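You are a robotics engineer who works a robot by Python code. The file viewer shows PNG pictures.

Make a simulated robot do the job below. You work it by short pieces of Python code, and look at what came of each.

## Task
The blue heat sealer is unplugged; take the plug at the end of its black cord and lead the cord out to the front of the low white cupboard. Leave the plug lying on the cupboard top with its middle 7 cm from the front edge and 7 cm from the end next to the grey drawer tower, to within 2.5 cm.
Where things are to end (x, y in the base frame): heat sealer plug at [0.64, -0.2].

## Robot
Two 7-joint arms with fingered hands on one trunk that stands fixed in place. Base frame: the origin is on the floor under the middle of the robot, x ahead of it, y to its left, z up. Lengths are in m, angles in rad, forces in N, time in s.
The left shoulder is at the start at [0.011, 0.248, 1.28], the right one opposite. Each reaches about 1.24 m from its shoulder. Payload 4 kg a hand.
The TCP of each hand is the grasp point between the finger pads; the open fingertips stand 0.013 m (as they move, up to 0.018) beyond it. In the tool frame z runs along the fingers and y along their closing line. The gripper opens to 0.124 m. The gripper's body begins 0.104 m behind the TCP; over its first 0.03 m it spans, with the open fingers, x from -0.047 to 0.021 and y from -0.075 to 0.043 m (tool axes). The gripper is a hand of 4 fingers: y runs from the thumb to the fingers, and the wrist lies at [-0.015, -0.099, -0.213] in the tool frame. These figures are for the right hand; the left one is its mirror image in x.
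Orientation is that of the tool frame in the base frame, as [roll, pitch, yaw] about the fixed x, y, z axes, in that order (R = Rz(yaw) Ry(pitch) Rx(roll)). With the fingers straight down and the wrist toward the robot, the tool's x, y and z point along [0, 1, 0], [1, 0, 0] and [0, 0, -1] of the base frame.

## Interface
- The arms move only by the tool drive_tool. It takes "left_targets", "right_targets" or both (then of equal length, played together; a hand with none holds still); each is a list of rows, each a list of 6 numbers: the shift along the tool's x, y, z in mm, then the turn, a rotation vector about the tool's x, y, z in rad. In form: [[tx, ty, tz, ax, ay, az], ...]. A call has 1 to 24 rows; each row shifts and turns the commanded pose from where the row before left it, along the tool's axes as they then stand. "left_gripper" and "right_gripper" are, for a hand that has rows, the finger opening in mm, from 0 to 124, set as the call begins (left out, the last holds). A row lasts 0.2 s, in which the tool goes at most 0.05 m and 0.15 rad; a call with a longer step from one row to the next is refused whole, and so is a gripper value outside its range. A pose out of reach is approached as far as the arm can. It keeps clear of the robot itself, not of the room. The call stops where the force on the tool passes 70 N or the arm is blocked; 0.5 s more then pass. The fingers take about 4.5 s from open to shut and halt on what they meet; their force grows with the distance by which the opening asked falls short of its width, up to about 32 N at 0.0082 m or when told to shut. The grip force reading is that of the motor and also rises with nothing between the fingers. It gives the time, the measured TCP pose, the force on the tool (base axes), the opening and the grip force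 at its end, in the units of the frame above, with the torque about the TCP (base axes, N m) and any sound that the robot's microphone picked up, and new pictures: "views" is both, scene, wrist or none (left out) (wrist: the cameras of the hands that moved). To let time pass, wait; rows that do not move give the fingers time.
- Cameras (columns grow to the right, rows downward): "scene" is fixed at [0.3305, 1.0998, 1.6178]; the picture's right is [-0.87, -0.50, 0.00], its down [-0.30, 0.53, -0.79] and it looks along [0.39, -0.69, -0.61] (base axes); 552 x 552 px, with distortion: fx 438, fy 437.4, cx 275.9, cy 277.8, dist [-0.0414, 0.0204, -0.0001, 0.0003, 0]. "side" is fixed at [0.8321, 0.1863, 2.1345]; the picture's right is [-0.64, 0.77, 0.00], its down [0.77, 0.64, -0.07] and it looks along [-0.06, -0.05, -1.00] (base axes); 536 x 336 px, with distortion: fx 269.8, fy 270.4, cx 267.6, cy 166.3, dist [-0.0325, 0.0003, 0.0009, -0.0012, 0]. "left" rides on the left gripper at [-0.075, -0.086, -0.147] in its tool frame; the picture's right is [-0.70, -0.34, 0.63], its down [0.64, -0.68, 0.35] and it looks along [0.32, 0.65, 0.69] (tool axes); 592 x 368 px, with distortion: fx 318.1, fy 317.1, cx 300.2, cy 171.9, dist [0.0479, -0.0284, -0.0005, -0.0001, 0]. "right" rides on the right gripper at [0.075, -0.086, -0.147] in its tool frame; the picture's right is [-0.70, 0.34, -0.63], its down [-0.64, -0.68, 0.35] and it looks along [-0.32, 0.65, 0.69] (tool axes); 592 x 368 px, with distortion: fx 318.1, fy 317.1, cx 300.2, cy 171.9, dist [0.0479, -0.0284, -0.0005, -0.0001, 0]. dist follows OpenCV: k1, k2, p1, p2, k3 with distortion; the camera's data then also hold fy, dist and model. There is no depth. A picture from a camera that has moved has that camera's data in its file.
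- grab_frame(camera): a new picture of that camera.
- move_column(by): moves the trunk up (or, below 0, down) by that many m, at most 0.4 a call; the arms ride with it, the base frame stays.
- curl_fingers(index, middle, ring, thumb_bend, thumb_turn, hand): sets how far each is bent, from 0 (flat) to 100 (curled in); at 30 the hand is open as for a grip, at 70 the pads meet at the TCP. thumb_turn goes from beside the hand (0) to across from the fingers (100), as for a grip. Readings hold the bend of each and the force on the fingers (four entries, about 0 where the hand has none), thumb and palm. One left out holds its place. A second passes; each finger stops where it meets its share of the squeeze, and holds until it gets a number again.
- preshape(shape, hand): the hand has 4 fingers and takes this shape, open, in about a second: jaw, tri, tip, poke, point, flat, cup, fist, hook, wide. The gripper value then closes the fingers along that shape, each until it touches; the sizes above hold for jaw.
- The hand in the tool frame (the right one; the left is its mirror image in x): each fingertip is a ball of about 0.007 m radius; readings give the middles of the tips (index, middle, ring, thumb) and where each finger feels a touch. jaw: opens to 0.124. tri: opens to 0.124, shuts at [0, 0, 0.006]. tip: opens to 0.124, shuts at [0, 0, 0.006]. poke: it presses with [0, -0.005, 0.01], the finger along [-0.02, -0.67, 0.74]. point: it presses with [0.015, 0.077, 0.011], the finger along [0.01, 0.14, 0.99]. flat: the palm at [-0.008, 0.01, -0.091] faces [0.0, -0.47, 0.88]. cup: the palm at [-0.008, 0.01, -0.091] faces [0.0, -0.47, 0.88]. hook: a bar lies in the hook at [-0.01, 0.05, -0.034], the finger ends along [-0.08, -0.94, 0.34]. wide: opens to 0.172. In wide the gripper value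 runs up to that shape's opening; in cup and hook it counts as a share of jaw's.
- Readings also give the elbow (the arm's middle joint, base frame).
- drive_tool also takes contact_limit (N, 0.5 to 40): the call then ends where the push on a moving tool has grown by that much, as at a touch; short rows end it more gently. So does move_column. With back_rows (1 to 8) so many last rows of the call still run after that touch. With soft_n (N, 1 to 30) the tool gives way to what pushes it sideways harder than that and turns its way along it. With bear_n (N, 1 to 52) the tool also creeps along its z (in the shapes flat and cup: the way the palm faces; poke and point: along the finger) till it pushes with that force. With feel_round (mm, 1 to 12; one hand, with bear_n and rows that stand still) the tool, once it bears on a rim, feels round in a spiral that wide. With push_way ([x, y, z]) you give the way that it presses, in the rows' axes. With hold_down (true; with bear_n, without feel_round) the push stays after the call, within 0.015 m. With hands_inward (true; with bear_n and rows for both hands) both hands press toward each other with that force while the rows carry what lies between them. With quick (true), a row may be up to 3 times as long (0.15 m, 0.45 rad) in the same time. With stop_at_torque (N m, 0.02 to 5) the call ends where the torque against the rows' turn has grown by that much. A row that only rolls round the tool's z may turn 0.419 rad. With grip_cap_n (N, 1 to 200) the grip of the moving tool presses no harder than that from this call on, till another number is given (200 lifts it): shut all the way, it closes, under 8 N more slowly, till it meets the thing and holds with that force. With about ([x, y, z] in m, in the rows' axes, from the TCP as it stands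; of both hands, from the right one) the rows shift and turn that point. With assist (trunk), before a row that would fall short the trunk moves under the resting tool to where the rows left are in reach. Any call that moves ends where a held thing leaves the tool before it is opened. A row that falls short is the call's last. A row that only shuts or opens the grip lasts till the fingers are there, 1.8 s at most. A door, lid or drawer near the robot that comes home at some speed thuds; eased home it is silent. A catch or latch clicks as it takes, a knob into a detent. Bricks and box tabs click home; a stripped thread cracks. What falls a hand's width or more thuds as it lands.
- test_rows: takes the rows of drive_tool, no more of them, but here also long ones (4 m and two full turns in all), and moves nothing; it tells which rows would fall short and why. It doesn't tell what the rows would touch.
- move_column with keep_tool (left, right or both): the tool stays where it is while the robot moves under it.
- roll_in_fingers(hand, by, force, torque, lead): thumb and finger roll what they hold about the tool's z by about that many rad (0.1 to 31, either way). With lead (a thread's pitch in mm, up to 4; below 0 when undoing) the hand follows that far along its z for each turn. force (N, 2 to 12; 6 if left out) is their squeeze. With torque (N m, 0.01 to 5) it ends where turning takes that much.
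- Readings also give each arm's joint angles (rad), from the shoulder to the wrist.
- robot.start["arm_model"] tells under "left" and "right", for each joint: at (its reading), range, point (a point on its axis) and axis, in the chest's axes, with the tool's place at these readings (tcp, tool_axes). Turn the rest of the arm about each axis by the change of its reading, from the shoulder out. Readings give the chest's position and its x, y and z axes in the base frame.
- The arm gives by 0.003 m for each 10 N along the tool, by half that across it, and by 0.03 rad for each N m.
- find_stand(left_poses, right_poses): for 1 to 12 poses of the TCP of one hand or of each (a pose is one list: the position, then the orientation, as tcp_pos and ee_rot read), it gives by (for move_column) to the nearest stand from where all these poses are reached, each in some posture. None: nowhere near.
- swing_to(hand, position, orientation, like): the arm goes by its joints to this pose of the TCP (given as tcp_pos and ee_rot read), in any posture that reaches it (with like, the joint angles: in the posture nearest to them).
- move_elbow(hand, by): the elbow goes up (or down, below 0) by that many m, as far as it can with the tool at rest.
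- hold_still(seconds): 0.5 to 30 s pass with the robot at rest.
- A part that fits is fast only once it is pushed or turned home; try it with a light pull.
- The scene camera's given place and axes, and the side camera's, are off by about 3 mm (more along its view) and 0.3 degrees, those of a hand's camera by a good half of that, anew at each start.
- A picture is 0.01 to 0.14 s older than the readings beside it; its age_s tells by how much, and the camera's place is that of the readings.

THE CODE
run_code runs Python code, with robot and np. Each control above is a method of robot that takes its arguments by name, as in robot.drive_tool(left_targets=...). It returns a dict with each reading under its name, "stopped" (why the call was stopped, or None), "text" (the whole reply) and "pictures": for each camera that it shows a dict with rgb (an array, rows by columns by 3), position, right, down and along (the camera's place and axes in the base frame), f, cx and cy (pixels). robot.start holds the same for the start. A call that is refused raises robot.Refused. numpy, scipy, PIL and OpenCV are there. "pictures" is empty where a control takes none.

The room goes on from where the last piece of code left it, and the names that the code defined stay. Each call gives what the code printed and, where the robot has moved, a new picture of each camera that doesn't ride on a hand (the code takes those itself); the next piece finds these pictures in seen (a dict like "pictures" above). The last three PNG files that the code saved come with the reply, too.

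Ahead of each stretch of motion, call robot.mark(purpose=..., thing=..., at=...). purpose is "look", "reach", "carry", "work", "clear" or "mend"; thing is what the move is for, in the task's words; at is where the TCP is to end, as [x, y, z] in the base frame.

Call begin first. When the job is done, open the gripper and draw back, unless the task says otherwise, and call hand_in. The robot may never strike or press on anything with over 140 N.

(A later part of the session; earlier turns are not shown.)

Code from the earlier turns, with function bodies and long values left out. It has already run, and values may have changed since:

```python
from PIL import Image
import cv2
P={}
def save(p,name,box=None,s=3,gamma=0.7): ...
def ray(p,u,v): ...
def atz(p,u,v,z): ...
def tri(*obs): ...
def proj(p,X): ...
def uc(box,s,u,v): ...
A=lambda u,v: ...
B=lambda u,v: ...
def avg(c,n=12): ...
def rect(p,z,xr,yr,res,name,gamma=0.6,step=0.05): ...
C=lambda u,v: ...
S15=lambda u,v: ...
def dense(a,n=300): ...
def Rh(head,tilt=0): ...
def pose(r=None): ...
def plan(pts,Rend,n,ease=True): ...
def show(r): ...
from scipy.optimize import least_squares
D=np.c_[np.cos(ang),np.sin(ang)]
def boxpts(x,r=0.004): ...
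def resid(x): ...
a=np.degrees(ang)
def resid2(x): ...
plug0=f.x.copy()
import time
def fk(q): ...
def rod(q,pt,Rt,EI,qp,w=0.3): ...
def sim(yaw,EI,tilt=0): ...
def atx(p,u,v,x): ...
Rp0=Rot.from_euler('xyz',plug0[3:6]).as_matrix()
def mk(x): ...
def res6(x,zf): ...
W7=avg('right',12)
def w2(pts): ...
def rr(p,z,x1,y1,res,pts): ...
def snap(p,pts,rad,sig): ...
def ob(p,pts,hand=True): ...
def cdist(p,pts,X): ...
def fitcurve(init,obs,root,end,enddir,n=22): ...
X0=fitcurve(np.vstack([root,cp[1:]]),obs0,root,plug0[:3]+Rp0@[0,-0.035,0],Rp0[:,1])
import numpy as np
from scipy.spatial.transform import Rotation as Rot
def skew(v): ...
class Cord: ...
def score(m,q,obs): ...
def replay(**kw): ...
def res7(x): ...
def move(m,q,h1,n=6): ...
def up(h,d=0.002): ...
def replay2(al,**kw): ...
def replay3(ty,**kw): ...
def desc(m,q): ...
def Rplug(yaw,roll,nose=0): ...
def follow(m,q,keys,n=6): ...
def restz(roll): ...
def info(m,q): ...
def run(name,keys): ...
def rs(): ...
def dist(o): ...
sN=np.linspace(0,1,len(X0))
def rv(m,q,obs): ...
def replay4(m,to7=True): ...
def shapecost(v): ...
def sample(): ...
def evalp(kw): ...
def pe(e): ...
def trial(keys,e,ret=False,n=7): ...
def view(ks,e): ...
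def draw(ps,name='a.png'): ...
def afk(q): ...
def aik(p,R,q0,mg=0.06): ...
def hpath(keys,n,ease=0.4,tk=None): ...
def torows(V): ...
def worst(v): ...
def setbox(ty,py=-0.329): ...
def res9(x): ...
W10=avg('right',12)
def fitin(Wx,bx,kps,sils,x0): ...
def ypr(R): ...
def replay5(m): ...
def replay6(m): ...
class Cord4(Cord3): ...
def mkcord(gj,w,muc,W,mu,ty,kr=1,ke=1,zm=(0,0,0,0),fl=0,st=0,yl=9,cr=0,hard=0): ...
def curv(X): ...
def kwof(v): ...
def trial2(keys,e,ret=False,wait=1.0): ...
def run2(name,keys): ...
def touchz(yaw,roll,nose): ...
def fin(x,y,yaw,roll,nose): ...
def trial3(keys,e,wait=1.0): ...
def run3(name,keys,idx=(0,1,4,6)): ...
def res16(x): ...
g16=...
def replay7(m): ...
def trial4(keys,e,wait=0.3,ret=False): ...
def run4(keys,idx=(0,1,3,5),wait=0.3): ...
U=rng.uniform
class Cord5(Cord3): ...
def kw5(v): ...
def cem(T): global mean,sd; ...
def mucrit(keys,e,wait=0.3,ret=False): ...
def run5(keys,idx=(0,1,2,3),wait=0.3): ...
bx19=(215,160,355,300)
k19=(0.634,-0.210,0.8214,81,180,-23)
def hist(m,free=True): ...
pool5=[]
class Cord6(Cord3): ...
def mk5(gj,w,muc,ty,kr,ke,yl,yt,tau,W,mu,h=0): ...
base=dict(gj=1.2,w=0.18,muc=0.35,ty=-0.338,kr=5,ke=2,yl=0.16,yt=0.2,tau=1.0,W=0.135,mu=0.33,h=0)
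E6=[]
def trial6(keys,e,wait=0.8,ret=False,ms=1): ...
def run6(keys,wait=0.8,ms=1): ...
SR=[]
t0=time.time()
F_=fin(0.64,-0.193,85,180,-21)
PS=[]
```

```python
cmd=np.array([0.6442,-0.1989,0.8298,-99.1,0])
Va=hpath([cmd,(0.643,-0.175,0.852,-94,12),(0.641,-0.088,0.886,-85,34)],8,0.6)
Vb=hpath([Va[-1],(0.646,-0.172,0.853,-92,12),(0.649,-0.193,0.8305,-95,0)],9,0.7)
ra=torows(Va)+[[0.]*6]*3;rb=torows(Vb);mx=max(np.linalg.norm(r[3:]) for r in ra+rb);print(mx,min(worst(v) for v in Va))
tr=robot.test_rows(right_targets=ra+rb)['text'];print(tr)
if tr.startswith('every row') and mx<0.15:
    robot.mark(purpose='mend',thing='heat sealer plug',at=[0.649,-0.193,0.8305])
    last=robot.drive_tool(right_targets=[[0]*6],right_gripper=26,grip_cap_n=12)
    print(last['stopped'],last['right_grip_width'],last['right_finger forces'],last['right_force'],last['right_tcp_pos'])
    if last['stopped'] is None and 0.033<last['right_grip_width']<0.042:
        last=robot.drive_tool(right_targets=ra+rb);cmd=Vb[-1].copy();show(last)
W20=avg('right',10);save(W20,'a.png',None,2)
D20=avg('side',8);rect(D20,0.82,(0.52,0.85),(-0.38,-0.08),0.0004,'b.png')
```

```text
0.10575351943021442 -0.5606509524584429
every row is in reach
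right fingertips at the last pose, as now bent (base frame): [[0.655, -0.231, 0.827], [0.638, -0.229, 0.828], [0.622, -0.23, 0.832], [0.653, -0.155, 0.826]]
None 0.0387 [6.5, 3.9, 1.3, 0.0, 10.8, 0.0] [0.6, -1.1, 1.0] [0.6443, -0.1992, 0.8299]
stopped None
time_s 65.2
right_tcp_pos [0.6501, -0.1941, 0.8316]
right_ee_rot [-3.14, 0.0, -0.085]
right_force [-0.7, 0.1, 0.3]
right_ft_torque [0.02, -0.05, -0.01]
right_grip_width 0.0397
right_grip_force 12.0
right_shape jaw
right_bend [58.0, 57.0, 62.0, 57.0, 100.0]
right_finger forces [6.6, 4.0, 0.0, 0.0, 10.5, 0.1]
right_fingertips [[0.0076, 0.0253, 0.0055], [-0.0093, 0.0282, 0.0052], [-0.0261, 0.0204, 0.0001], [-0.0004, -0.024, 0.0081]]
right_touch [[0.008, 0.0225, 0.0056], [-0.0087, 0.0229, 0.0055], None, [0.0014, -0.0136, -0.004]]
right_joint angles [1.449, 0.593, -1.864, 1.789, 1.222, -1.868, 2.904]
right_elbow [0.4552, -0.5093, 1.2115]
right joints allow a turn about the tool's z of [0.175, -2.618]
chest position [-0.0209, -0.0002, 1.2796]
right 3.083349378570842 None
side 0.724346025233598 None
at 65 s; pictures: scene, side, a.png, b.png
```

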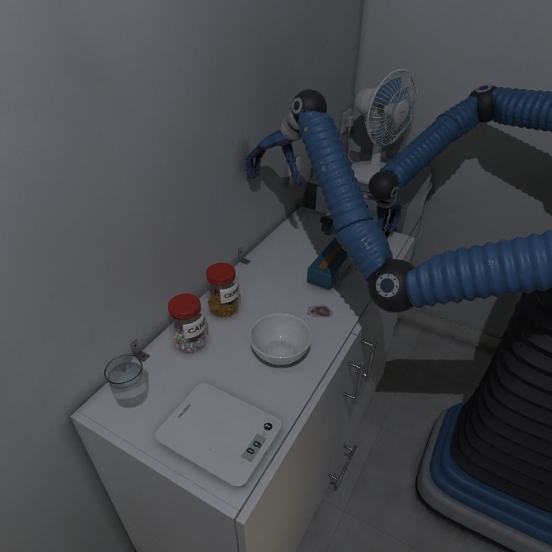

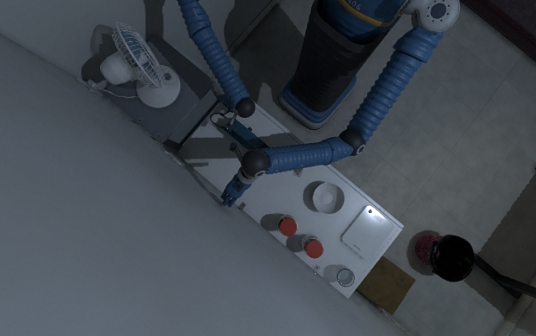

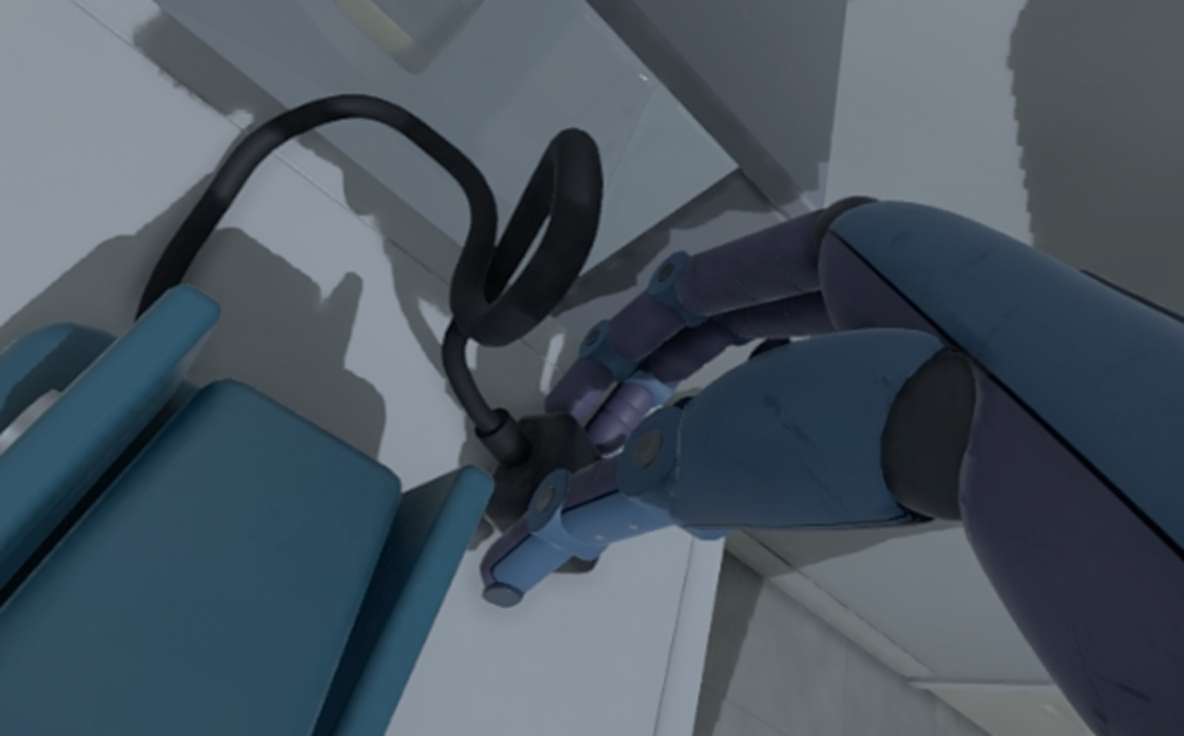

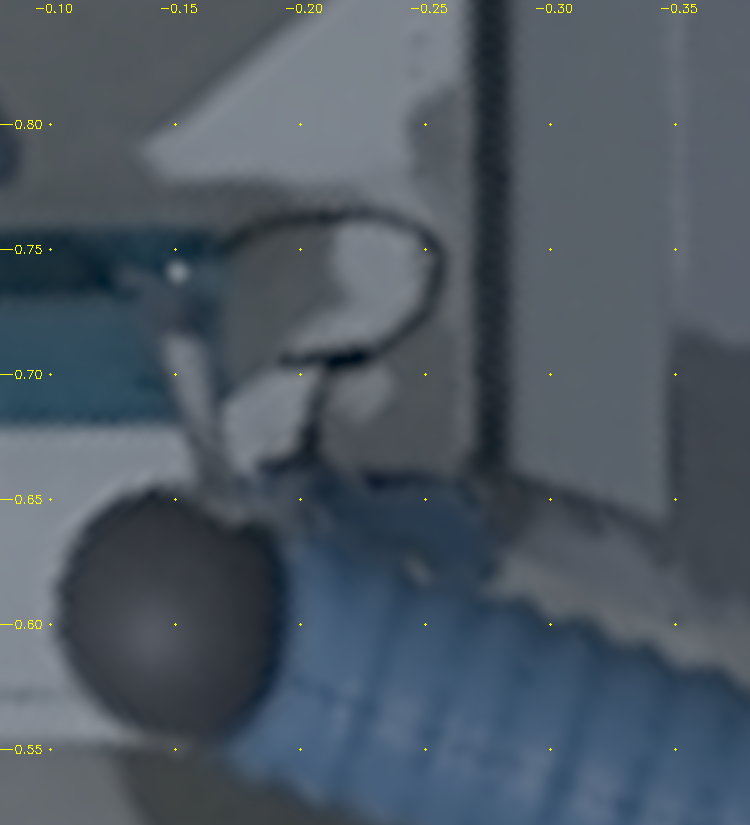

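```python
robot.mark(purpose='clear',thing='heat sealer plug',at=[0.65,-0.194,0.8315])
last=robot.drive_tool(right_targets=[[0]*6]*2,right_gripper=72);show(last)
W21=avg('right',14);save(W21,'a.png',None,2);save(np.clip(W21['rgb']*2.0,0,255),'b.png',bx19,7,0.7)
```

```text
stopped None
time_s 67.1
right_tcp_pos [0.6505, -0.1943, 0.8318]
right_ee_rot [-3.14, -0.002, -0.085]
right_force [0.0, 0.6, 0.2]
right_mean force [-0.14, -0.02, -0.13]
right_ft_torque [0.0, 0.02, 0.01]
right_grip_width 0.0703
right_grip_force 0.0
right_shape jaw
right_bend [47.0, 47.0, 47.0, 48.0, 100.0]
right_finger forces [0.1, 0.0, 0.0, 0.0, 0.0, 0.1]
right_fingertips [[0.008, 0.0436, 0.0054], [-0.009, 0.0432, 0.0054], [-0.0261, 0.0429, 0.0004], [-0.0007, -0.0426, 0.0049]]
right_joint angles [1.449, 0.593, -1.864, 1.789, 1.22, -1.868, 2.902]
right_elbow [0.4555, -0.5082, 1.2139]
right joints allow a turn about the tool's z of [0.175, -2.618]
chest position [-0.0211, -0.0004, 1.2796]
right 3.377539264508676 None
at 67 s; pictures: scene, side, a.png, b.png
```

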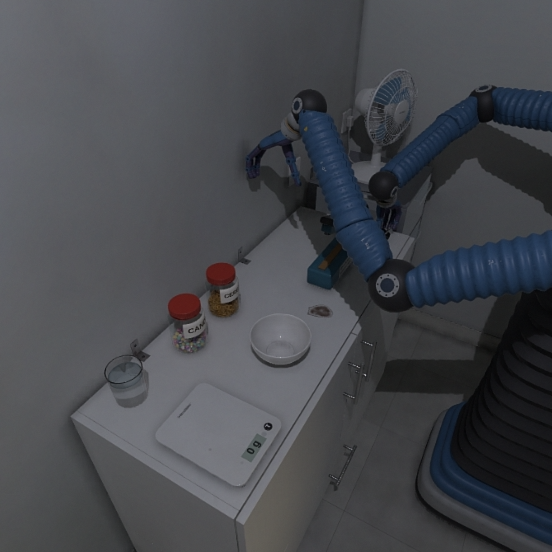

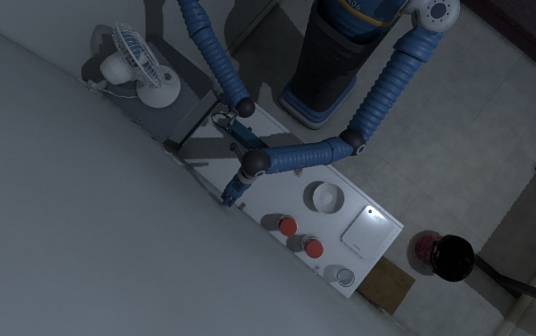

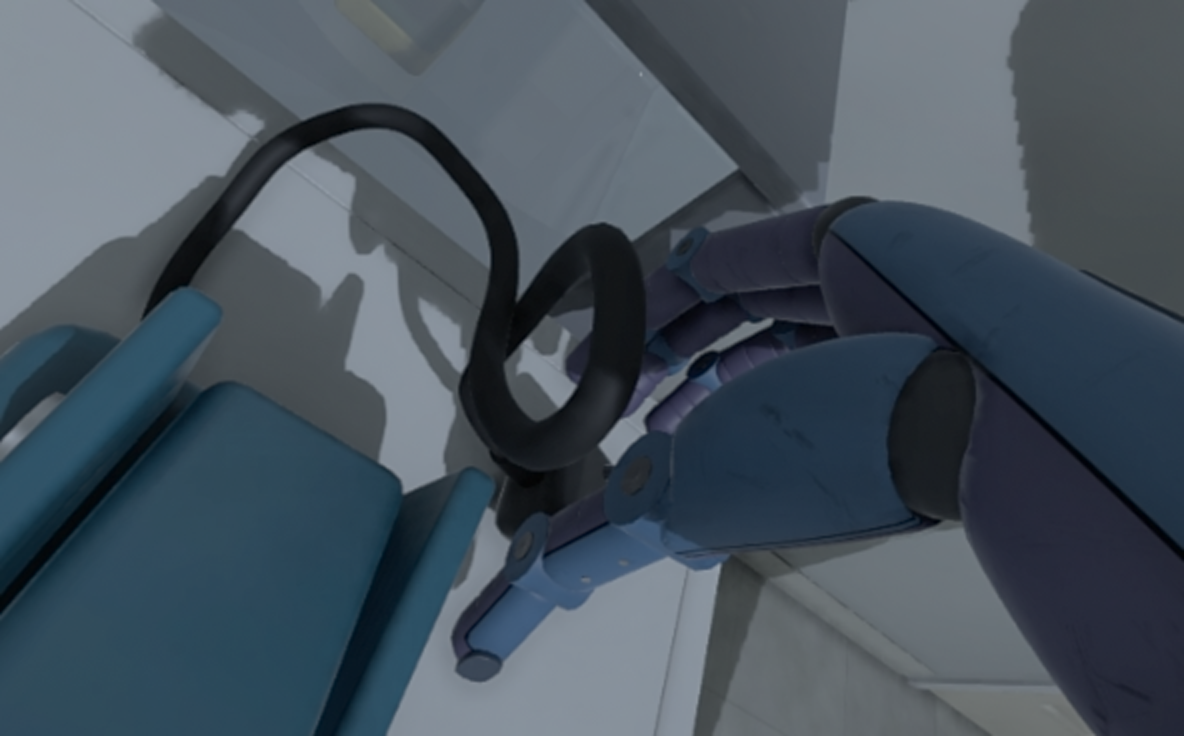

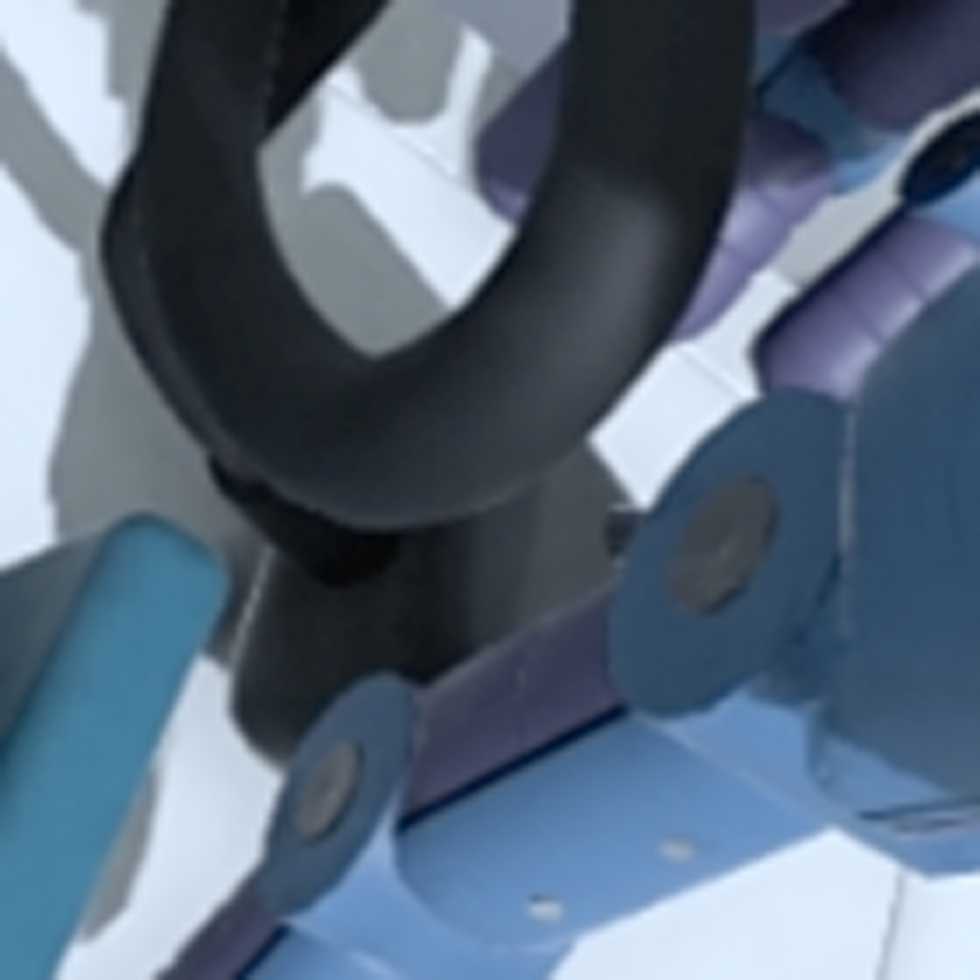

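```python
cmd=np.array([0.6505,-0.1943,0.8318,-94.9,0])
V8=hpath([cmd,(0.642,-0.195,0.88,-94,1),(0.62,-0.215,0.955,-92,8),(0.595,-0.255,1.02,-88,15)],12,0.4);rows=torows(V8);print(min(worst(v) for v in V8))
tr=robot.test_rows(right_targets=rows)['text'];print(tr)
if tr.startswith('every row') and min(worst(v) for v in V8)>-0.664:
    robot.mark(purpose='clear',thing='heat sealer plug',at=[0.595,-0.255,1.02])
    last=robot.drive_tool(right_targets=rows,right_gripper=124);show(last)
W22=avg('right',12);D22=avg('side',8);S22=avg('scene',6)
save(W22,'a.png',None,2);rect(D22,0.82,(0.52,0.85),(-0.38,-0.08),0.0004,'b.png')
u,v=proj(W22,[0.635,-0.2,0.82])[0];bx22=(int(u)-45,int(v)-45,int(u)+45,int(v)+45);print(bx22)
save(np.clip(W22['rgb']*1.5,0,255),'c.png',bx22,9,0.7)
```

```text
-0.6403097306072144
every row is in reach
right fingertips at the last pose, as now bent (base frame): [[0.604, -0.294, 1.004], [0.587, -0.295, 1.004], [0.57, -0.297, 1.009], [0.592, -0.212, 1.026]]
stopped None
time_s 70.0
right_tcp_pos [0.5941, -0.2549, 1.0178]
right_ee_rot [-2.878, 0.001, 0.036]
right_force [0.6, 0.6, -0.5]
right_ft_torque [-0.03, 0.02, 0.02]
right_grip_width 0.1242
right_grip_force 0.1
right_shape jaw
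right_bend [30.0, 30.0, 30.0, 30.0, 98.0]
right_finger forces [0.0, 0.0, 0.0, 0.0, 0.0, 0.0]
right_fingertips [[0.0082, 0.0693, 0.0052], [-0.0089, 0.0684, 0.006], [-0.0267, 0.0695, 0.0001], [-0.0002, -0.0679, 0.0017]]
right_joint angles [1.712, 0.916, -1.775, 2.103, 1.426, -1.792, 2.704]
right_elbow [0.3566, -0.6372, 1.3169]
right joints allow a turn about the tool's z of [0.349, -5.585]
chest position [-0.0207, -0.0023, 1.2738]
right 2.94058392165102 None
side 0.7239886834789964 None
scene 0.6920800483539629 None
(77, 214, 167, 304)
at 70 s; pictures: scene, side, a.png, b.png, c.png
```

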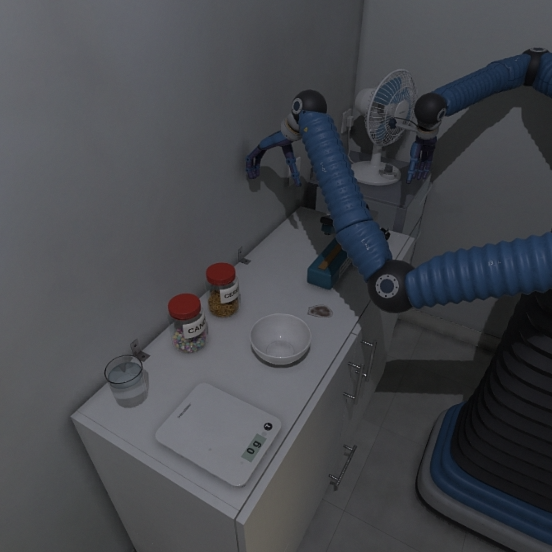

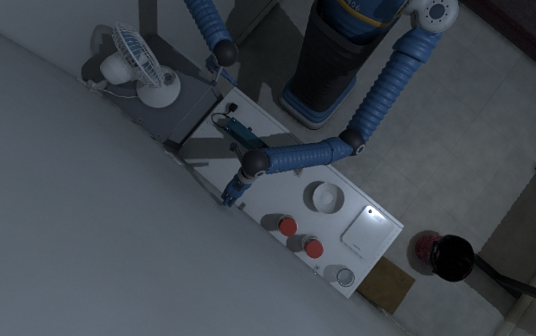

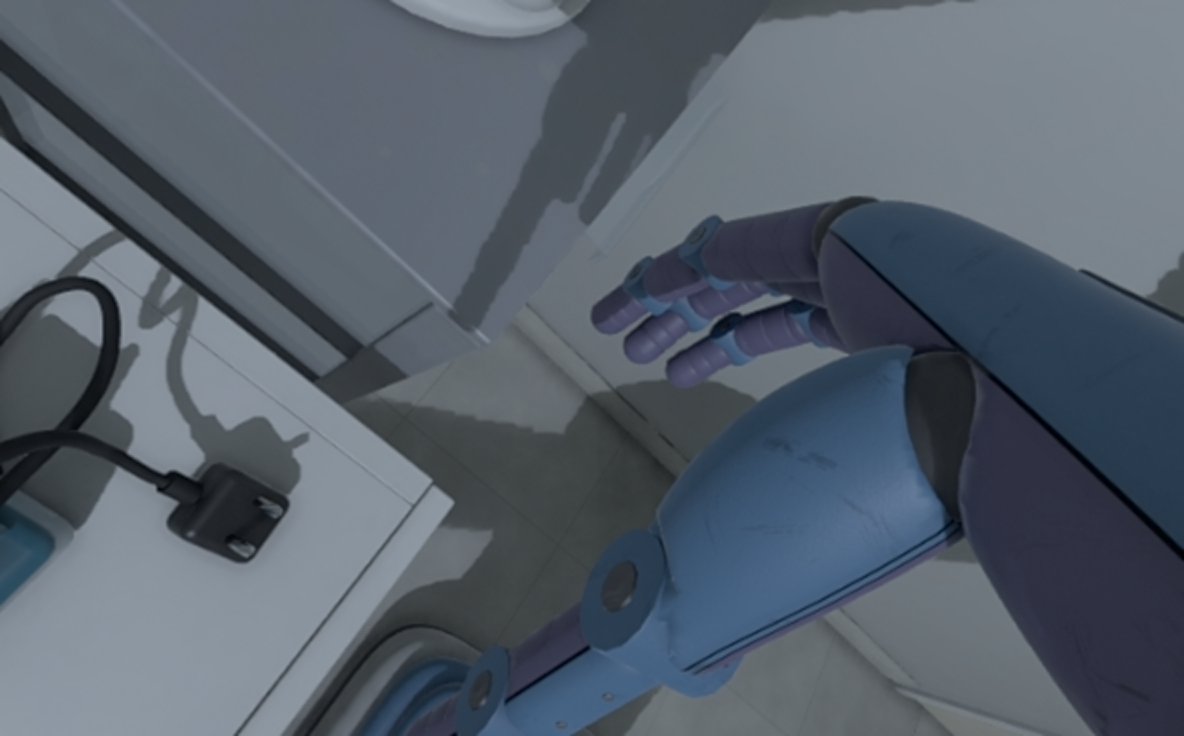

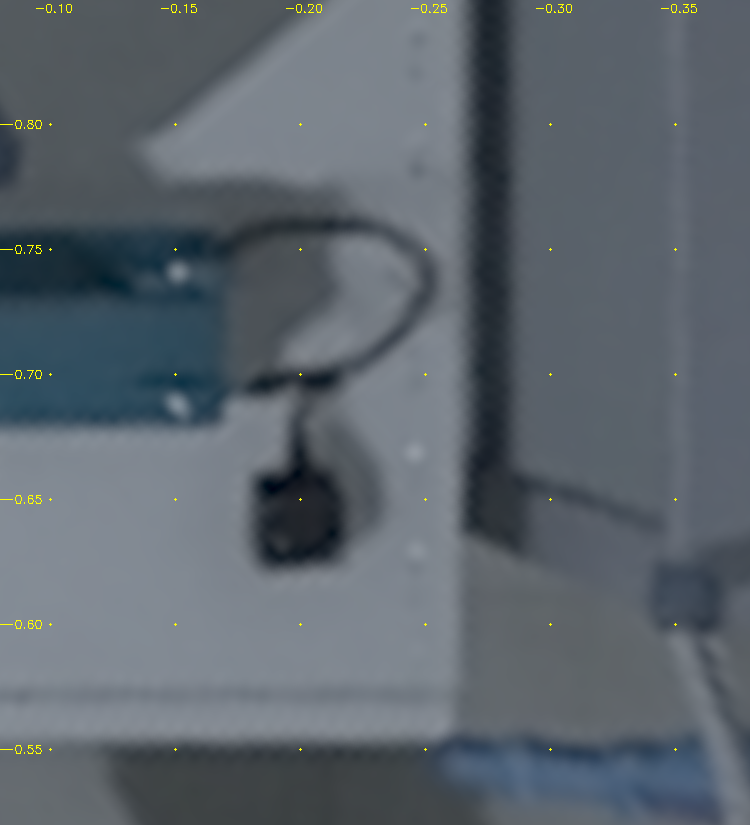

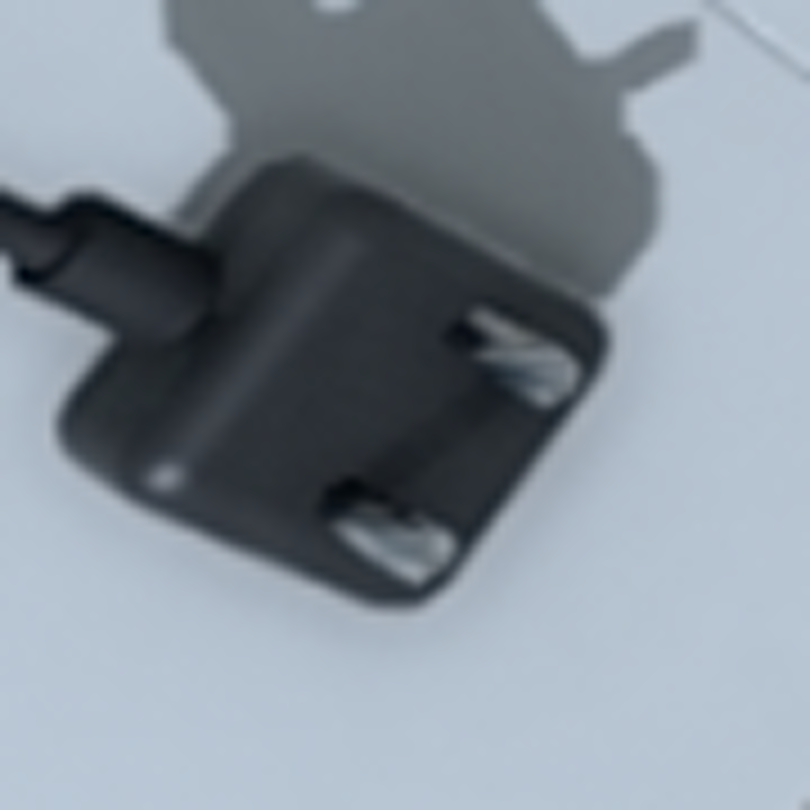

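```python
sil22=np.array([uc(bx22,9,*q) for q in [(265,165),(300,155),(590,305),(610,345),(440,590),(405,610),(360,603),(130,505),(65,455),(55,420),(100,355)]])
silD22=rr(D22,0.82,0.85,-0.08,0.0004,[(256,472),(335,468),(343,555),(330,568),(262,570),(252,550)])
def res22(x):
    pts=boxpts(mk(x));out=[];Rp=Rot.from_euler('xyz',x[3:6]).as_matrix()
    for p,s,o,w in((W22,sil22,plug0[9:11],1),(D22,silD22,plug0[13:15],0.7)):
        rp=0.004*p['f']/np.dot(x[:3]-p['position'],p['along']);out+=list(w*(((proj(p,pts)+o)@D.T).max(0)+rp-(s@D.T).max(0)))
    kp=proj(W22,x[:3]+np.array([[0,-0.035,0],[0.0095,0,-0.029],[-0.0095,0,-0.029]])@Rp.T)+plug0[9:11]-np.array([uc(bx22,9,*q) for q in[(50,240),(555,380),(428,555)]])
    return np.r_[out,2*kp.ravel()]
g22=least_squares(res22,np.r_[0.64,-0.2,g16.x[2:]],x_scale=[.001]*3+[.03]*3);print(g22.x[:3],ypr(Rot.from_euler('xyz',g22.x[3:]).as_matrix()),'lowest',boxpts(mk(g22.x))[:,2].min()-0.004)
last=robot.hold_still(seconds=4)
D23=avg('side',8);S23=avg('scene',8);W23=avg('right',8)
print('change side',np.abs((D23['rgb']-D22['rgb']).mean(2))[98:135,205:242].max())
im=(255*(np.clip(S23['rgb'],0,255)[195:255,355:415]/255)**0.5).astype(np.uint8);im=cv2.resize(im,None,fx=14,fy=14,interpolation=cv2.INTER_CUBIC)
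for u,v in (proj(S23,boxpts(mk(g22.x),0.001))+plug0[11:13]-[355,195]+.5)*14: cv2.circle(im,(int(u),int(v)),3,(255,0,0),-1)
Image.fromarray(im).save('a.png')
save(np.hstack([P['side']['rgb'][:320,70:420],D23['rgb'][:320,70:420]]),'b.png',None,2.3,0.6)
```

```text
[ 0.64381721 -0.19781648  0.82794372] [  97. -179.  -29.] lowest 0.8105040645120434
side 0.7242734195052987 None
scene 0.7201995721210236 None
right 2.285713589336089 None
change side 3.625
at 74 s; pictures: scene, side, a.png, b.png
```

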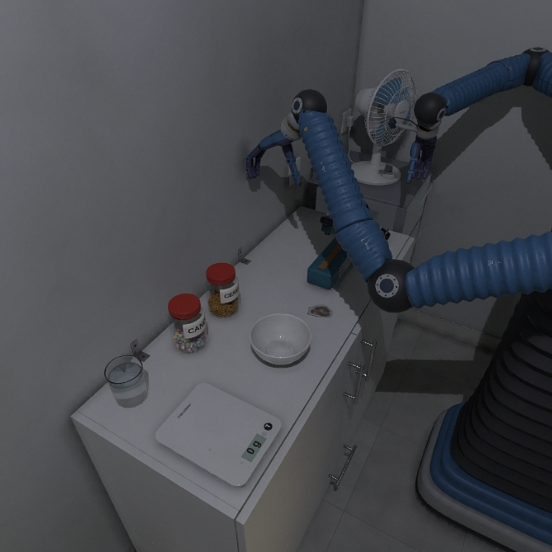

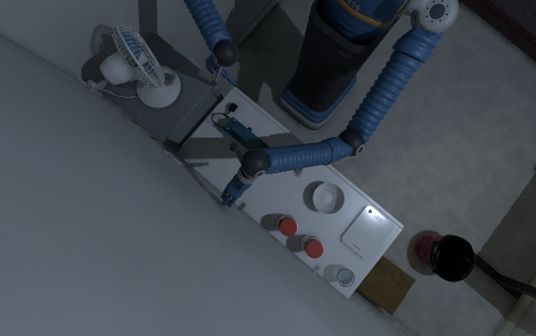

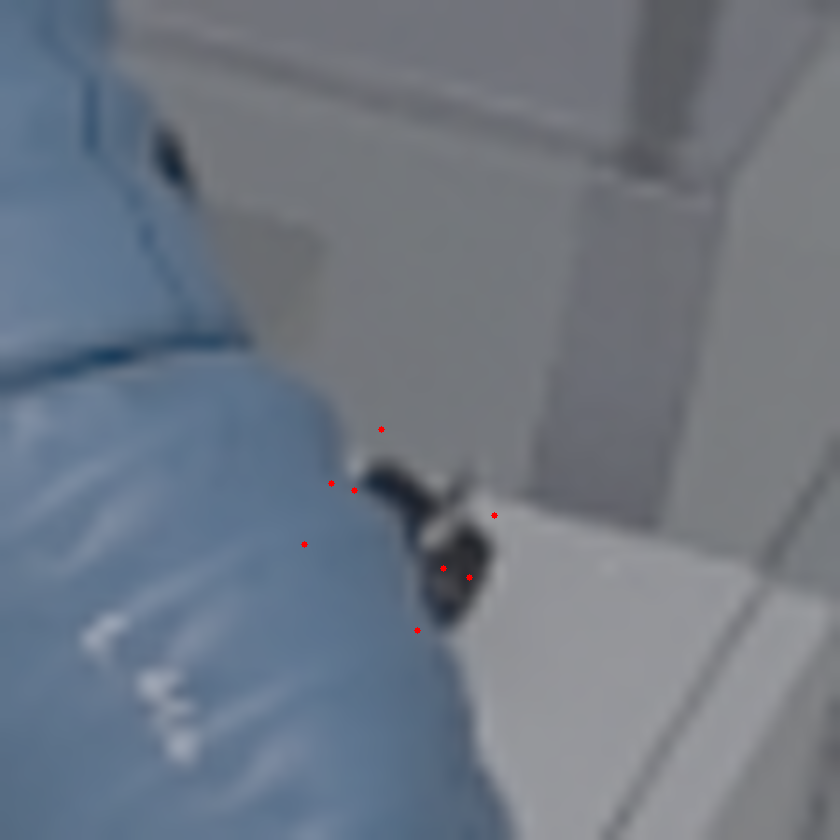

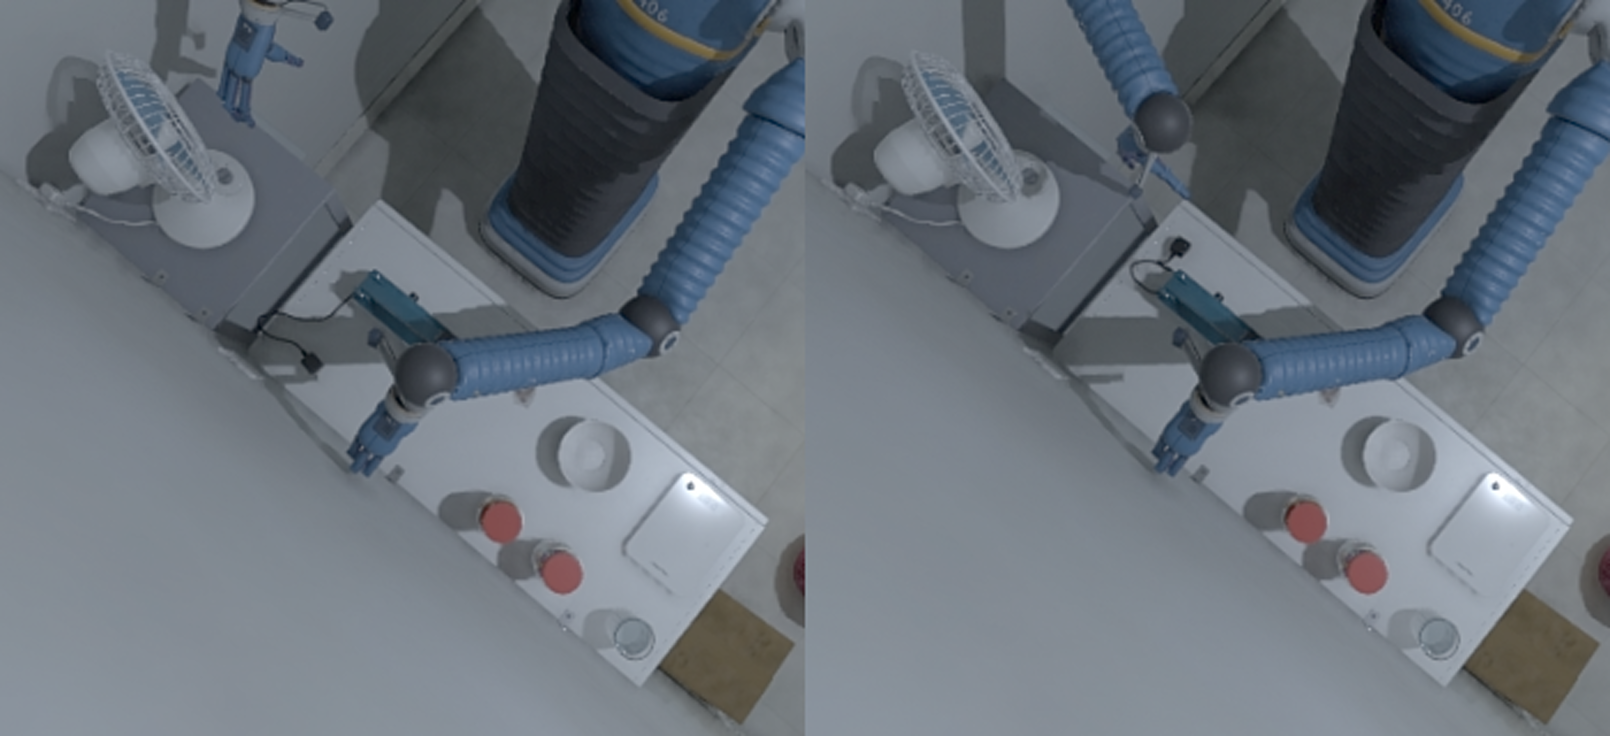

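```python
silS22=np.array([uc((355,195),14,*q) for q in [(365,470),(385,458),(430,490),(492,540),(494,562),(455,628),(440,632)]]);mS=(a>=270)|(a<=70)
def res23(x):
    pts=boxpts(mk(x));rp=0.004*S23['f']/np.dot(x[:3]-S23['position'],S23['along'])
    return np.r_[res22(x),2*(((proj(S23,pts)+plug0[11:13])@D.T).max(0)+rp-(silS22@D.T).max(0))[mS]]
g23=least_squares(res23,g22.x,x_scale=[.001]*3+[.03]*3);R23=Rot.from_euler('xyz',g23.x[3:]).as_matrix()
print(g23.x[:3],ypr(R23),'lowest round',boxpts(mk(g23.x))[:,2].min()-0.004,'sharp',boxpts(mk(g23.x),0)[:,2].min())
zt=tri((W22,432/2,484/2),(W7,316/2,619/2),(W10,581/2,194/2));print('top corner',zt)
z0=zt[0][2]
Ld=np.array([0.707,-0.1527,0.8958])-atz(W22,136/2,346/2,z0);Ld/=np.linalg.norm(Ld)
s0=atz(W22,*uc(bx22,9,690,38),z0);o_,d_=ray(W22,*uc(bx22,9,560,382))
t=np.linalg.lstsq(np.c_[Ld,-d_],o_-s0,rcond=None)[0];pin=s0+t[0]*Ld;print('light',Ld,'pin by shadow',pin,o_+t[1]*d_)
print('pin above lowest edge',(R23@[0.0095,0,-0.03])[2]+g23.x[2]-boxpts(mk(g23.x),0)[:,2].min(),'pin above top',pin[2]-z0)
```

```text
[ 0.6432848  -0.1976392   0.82237279] [  97. -179.  -29.] lowest round 0.8049829838636928 sharp 0.8034876672169984
top corner (array([ 0.5683, -0.2678,  0.8032]), [0.0007, 0.0008, 0.0015])
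light [-0.1608551   0.6505601   0.74222449] pin by shadow [ 0.63036999 -0.20964308  0.8469773 ] [ 0.62938819 -0.21002262  0.8470972 ]
pin above lowest edge 0.04497464182612387 pin above top 0.04377730224809062
at 74 s; pictures: none, as the robot has not moved
```

Request:
hand_in()

```text
Handed in.
```

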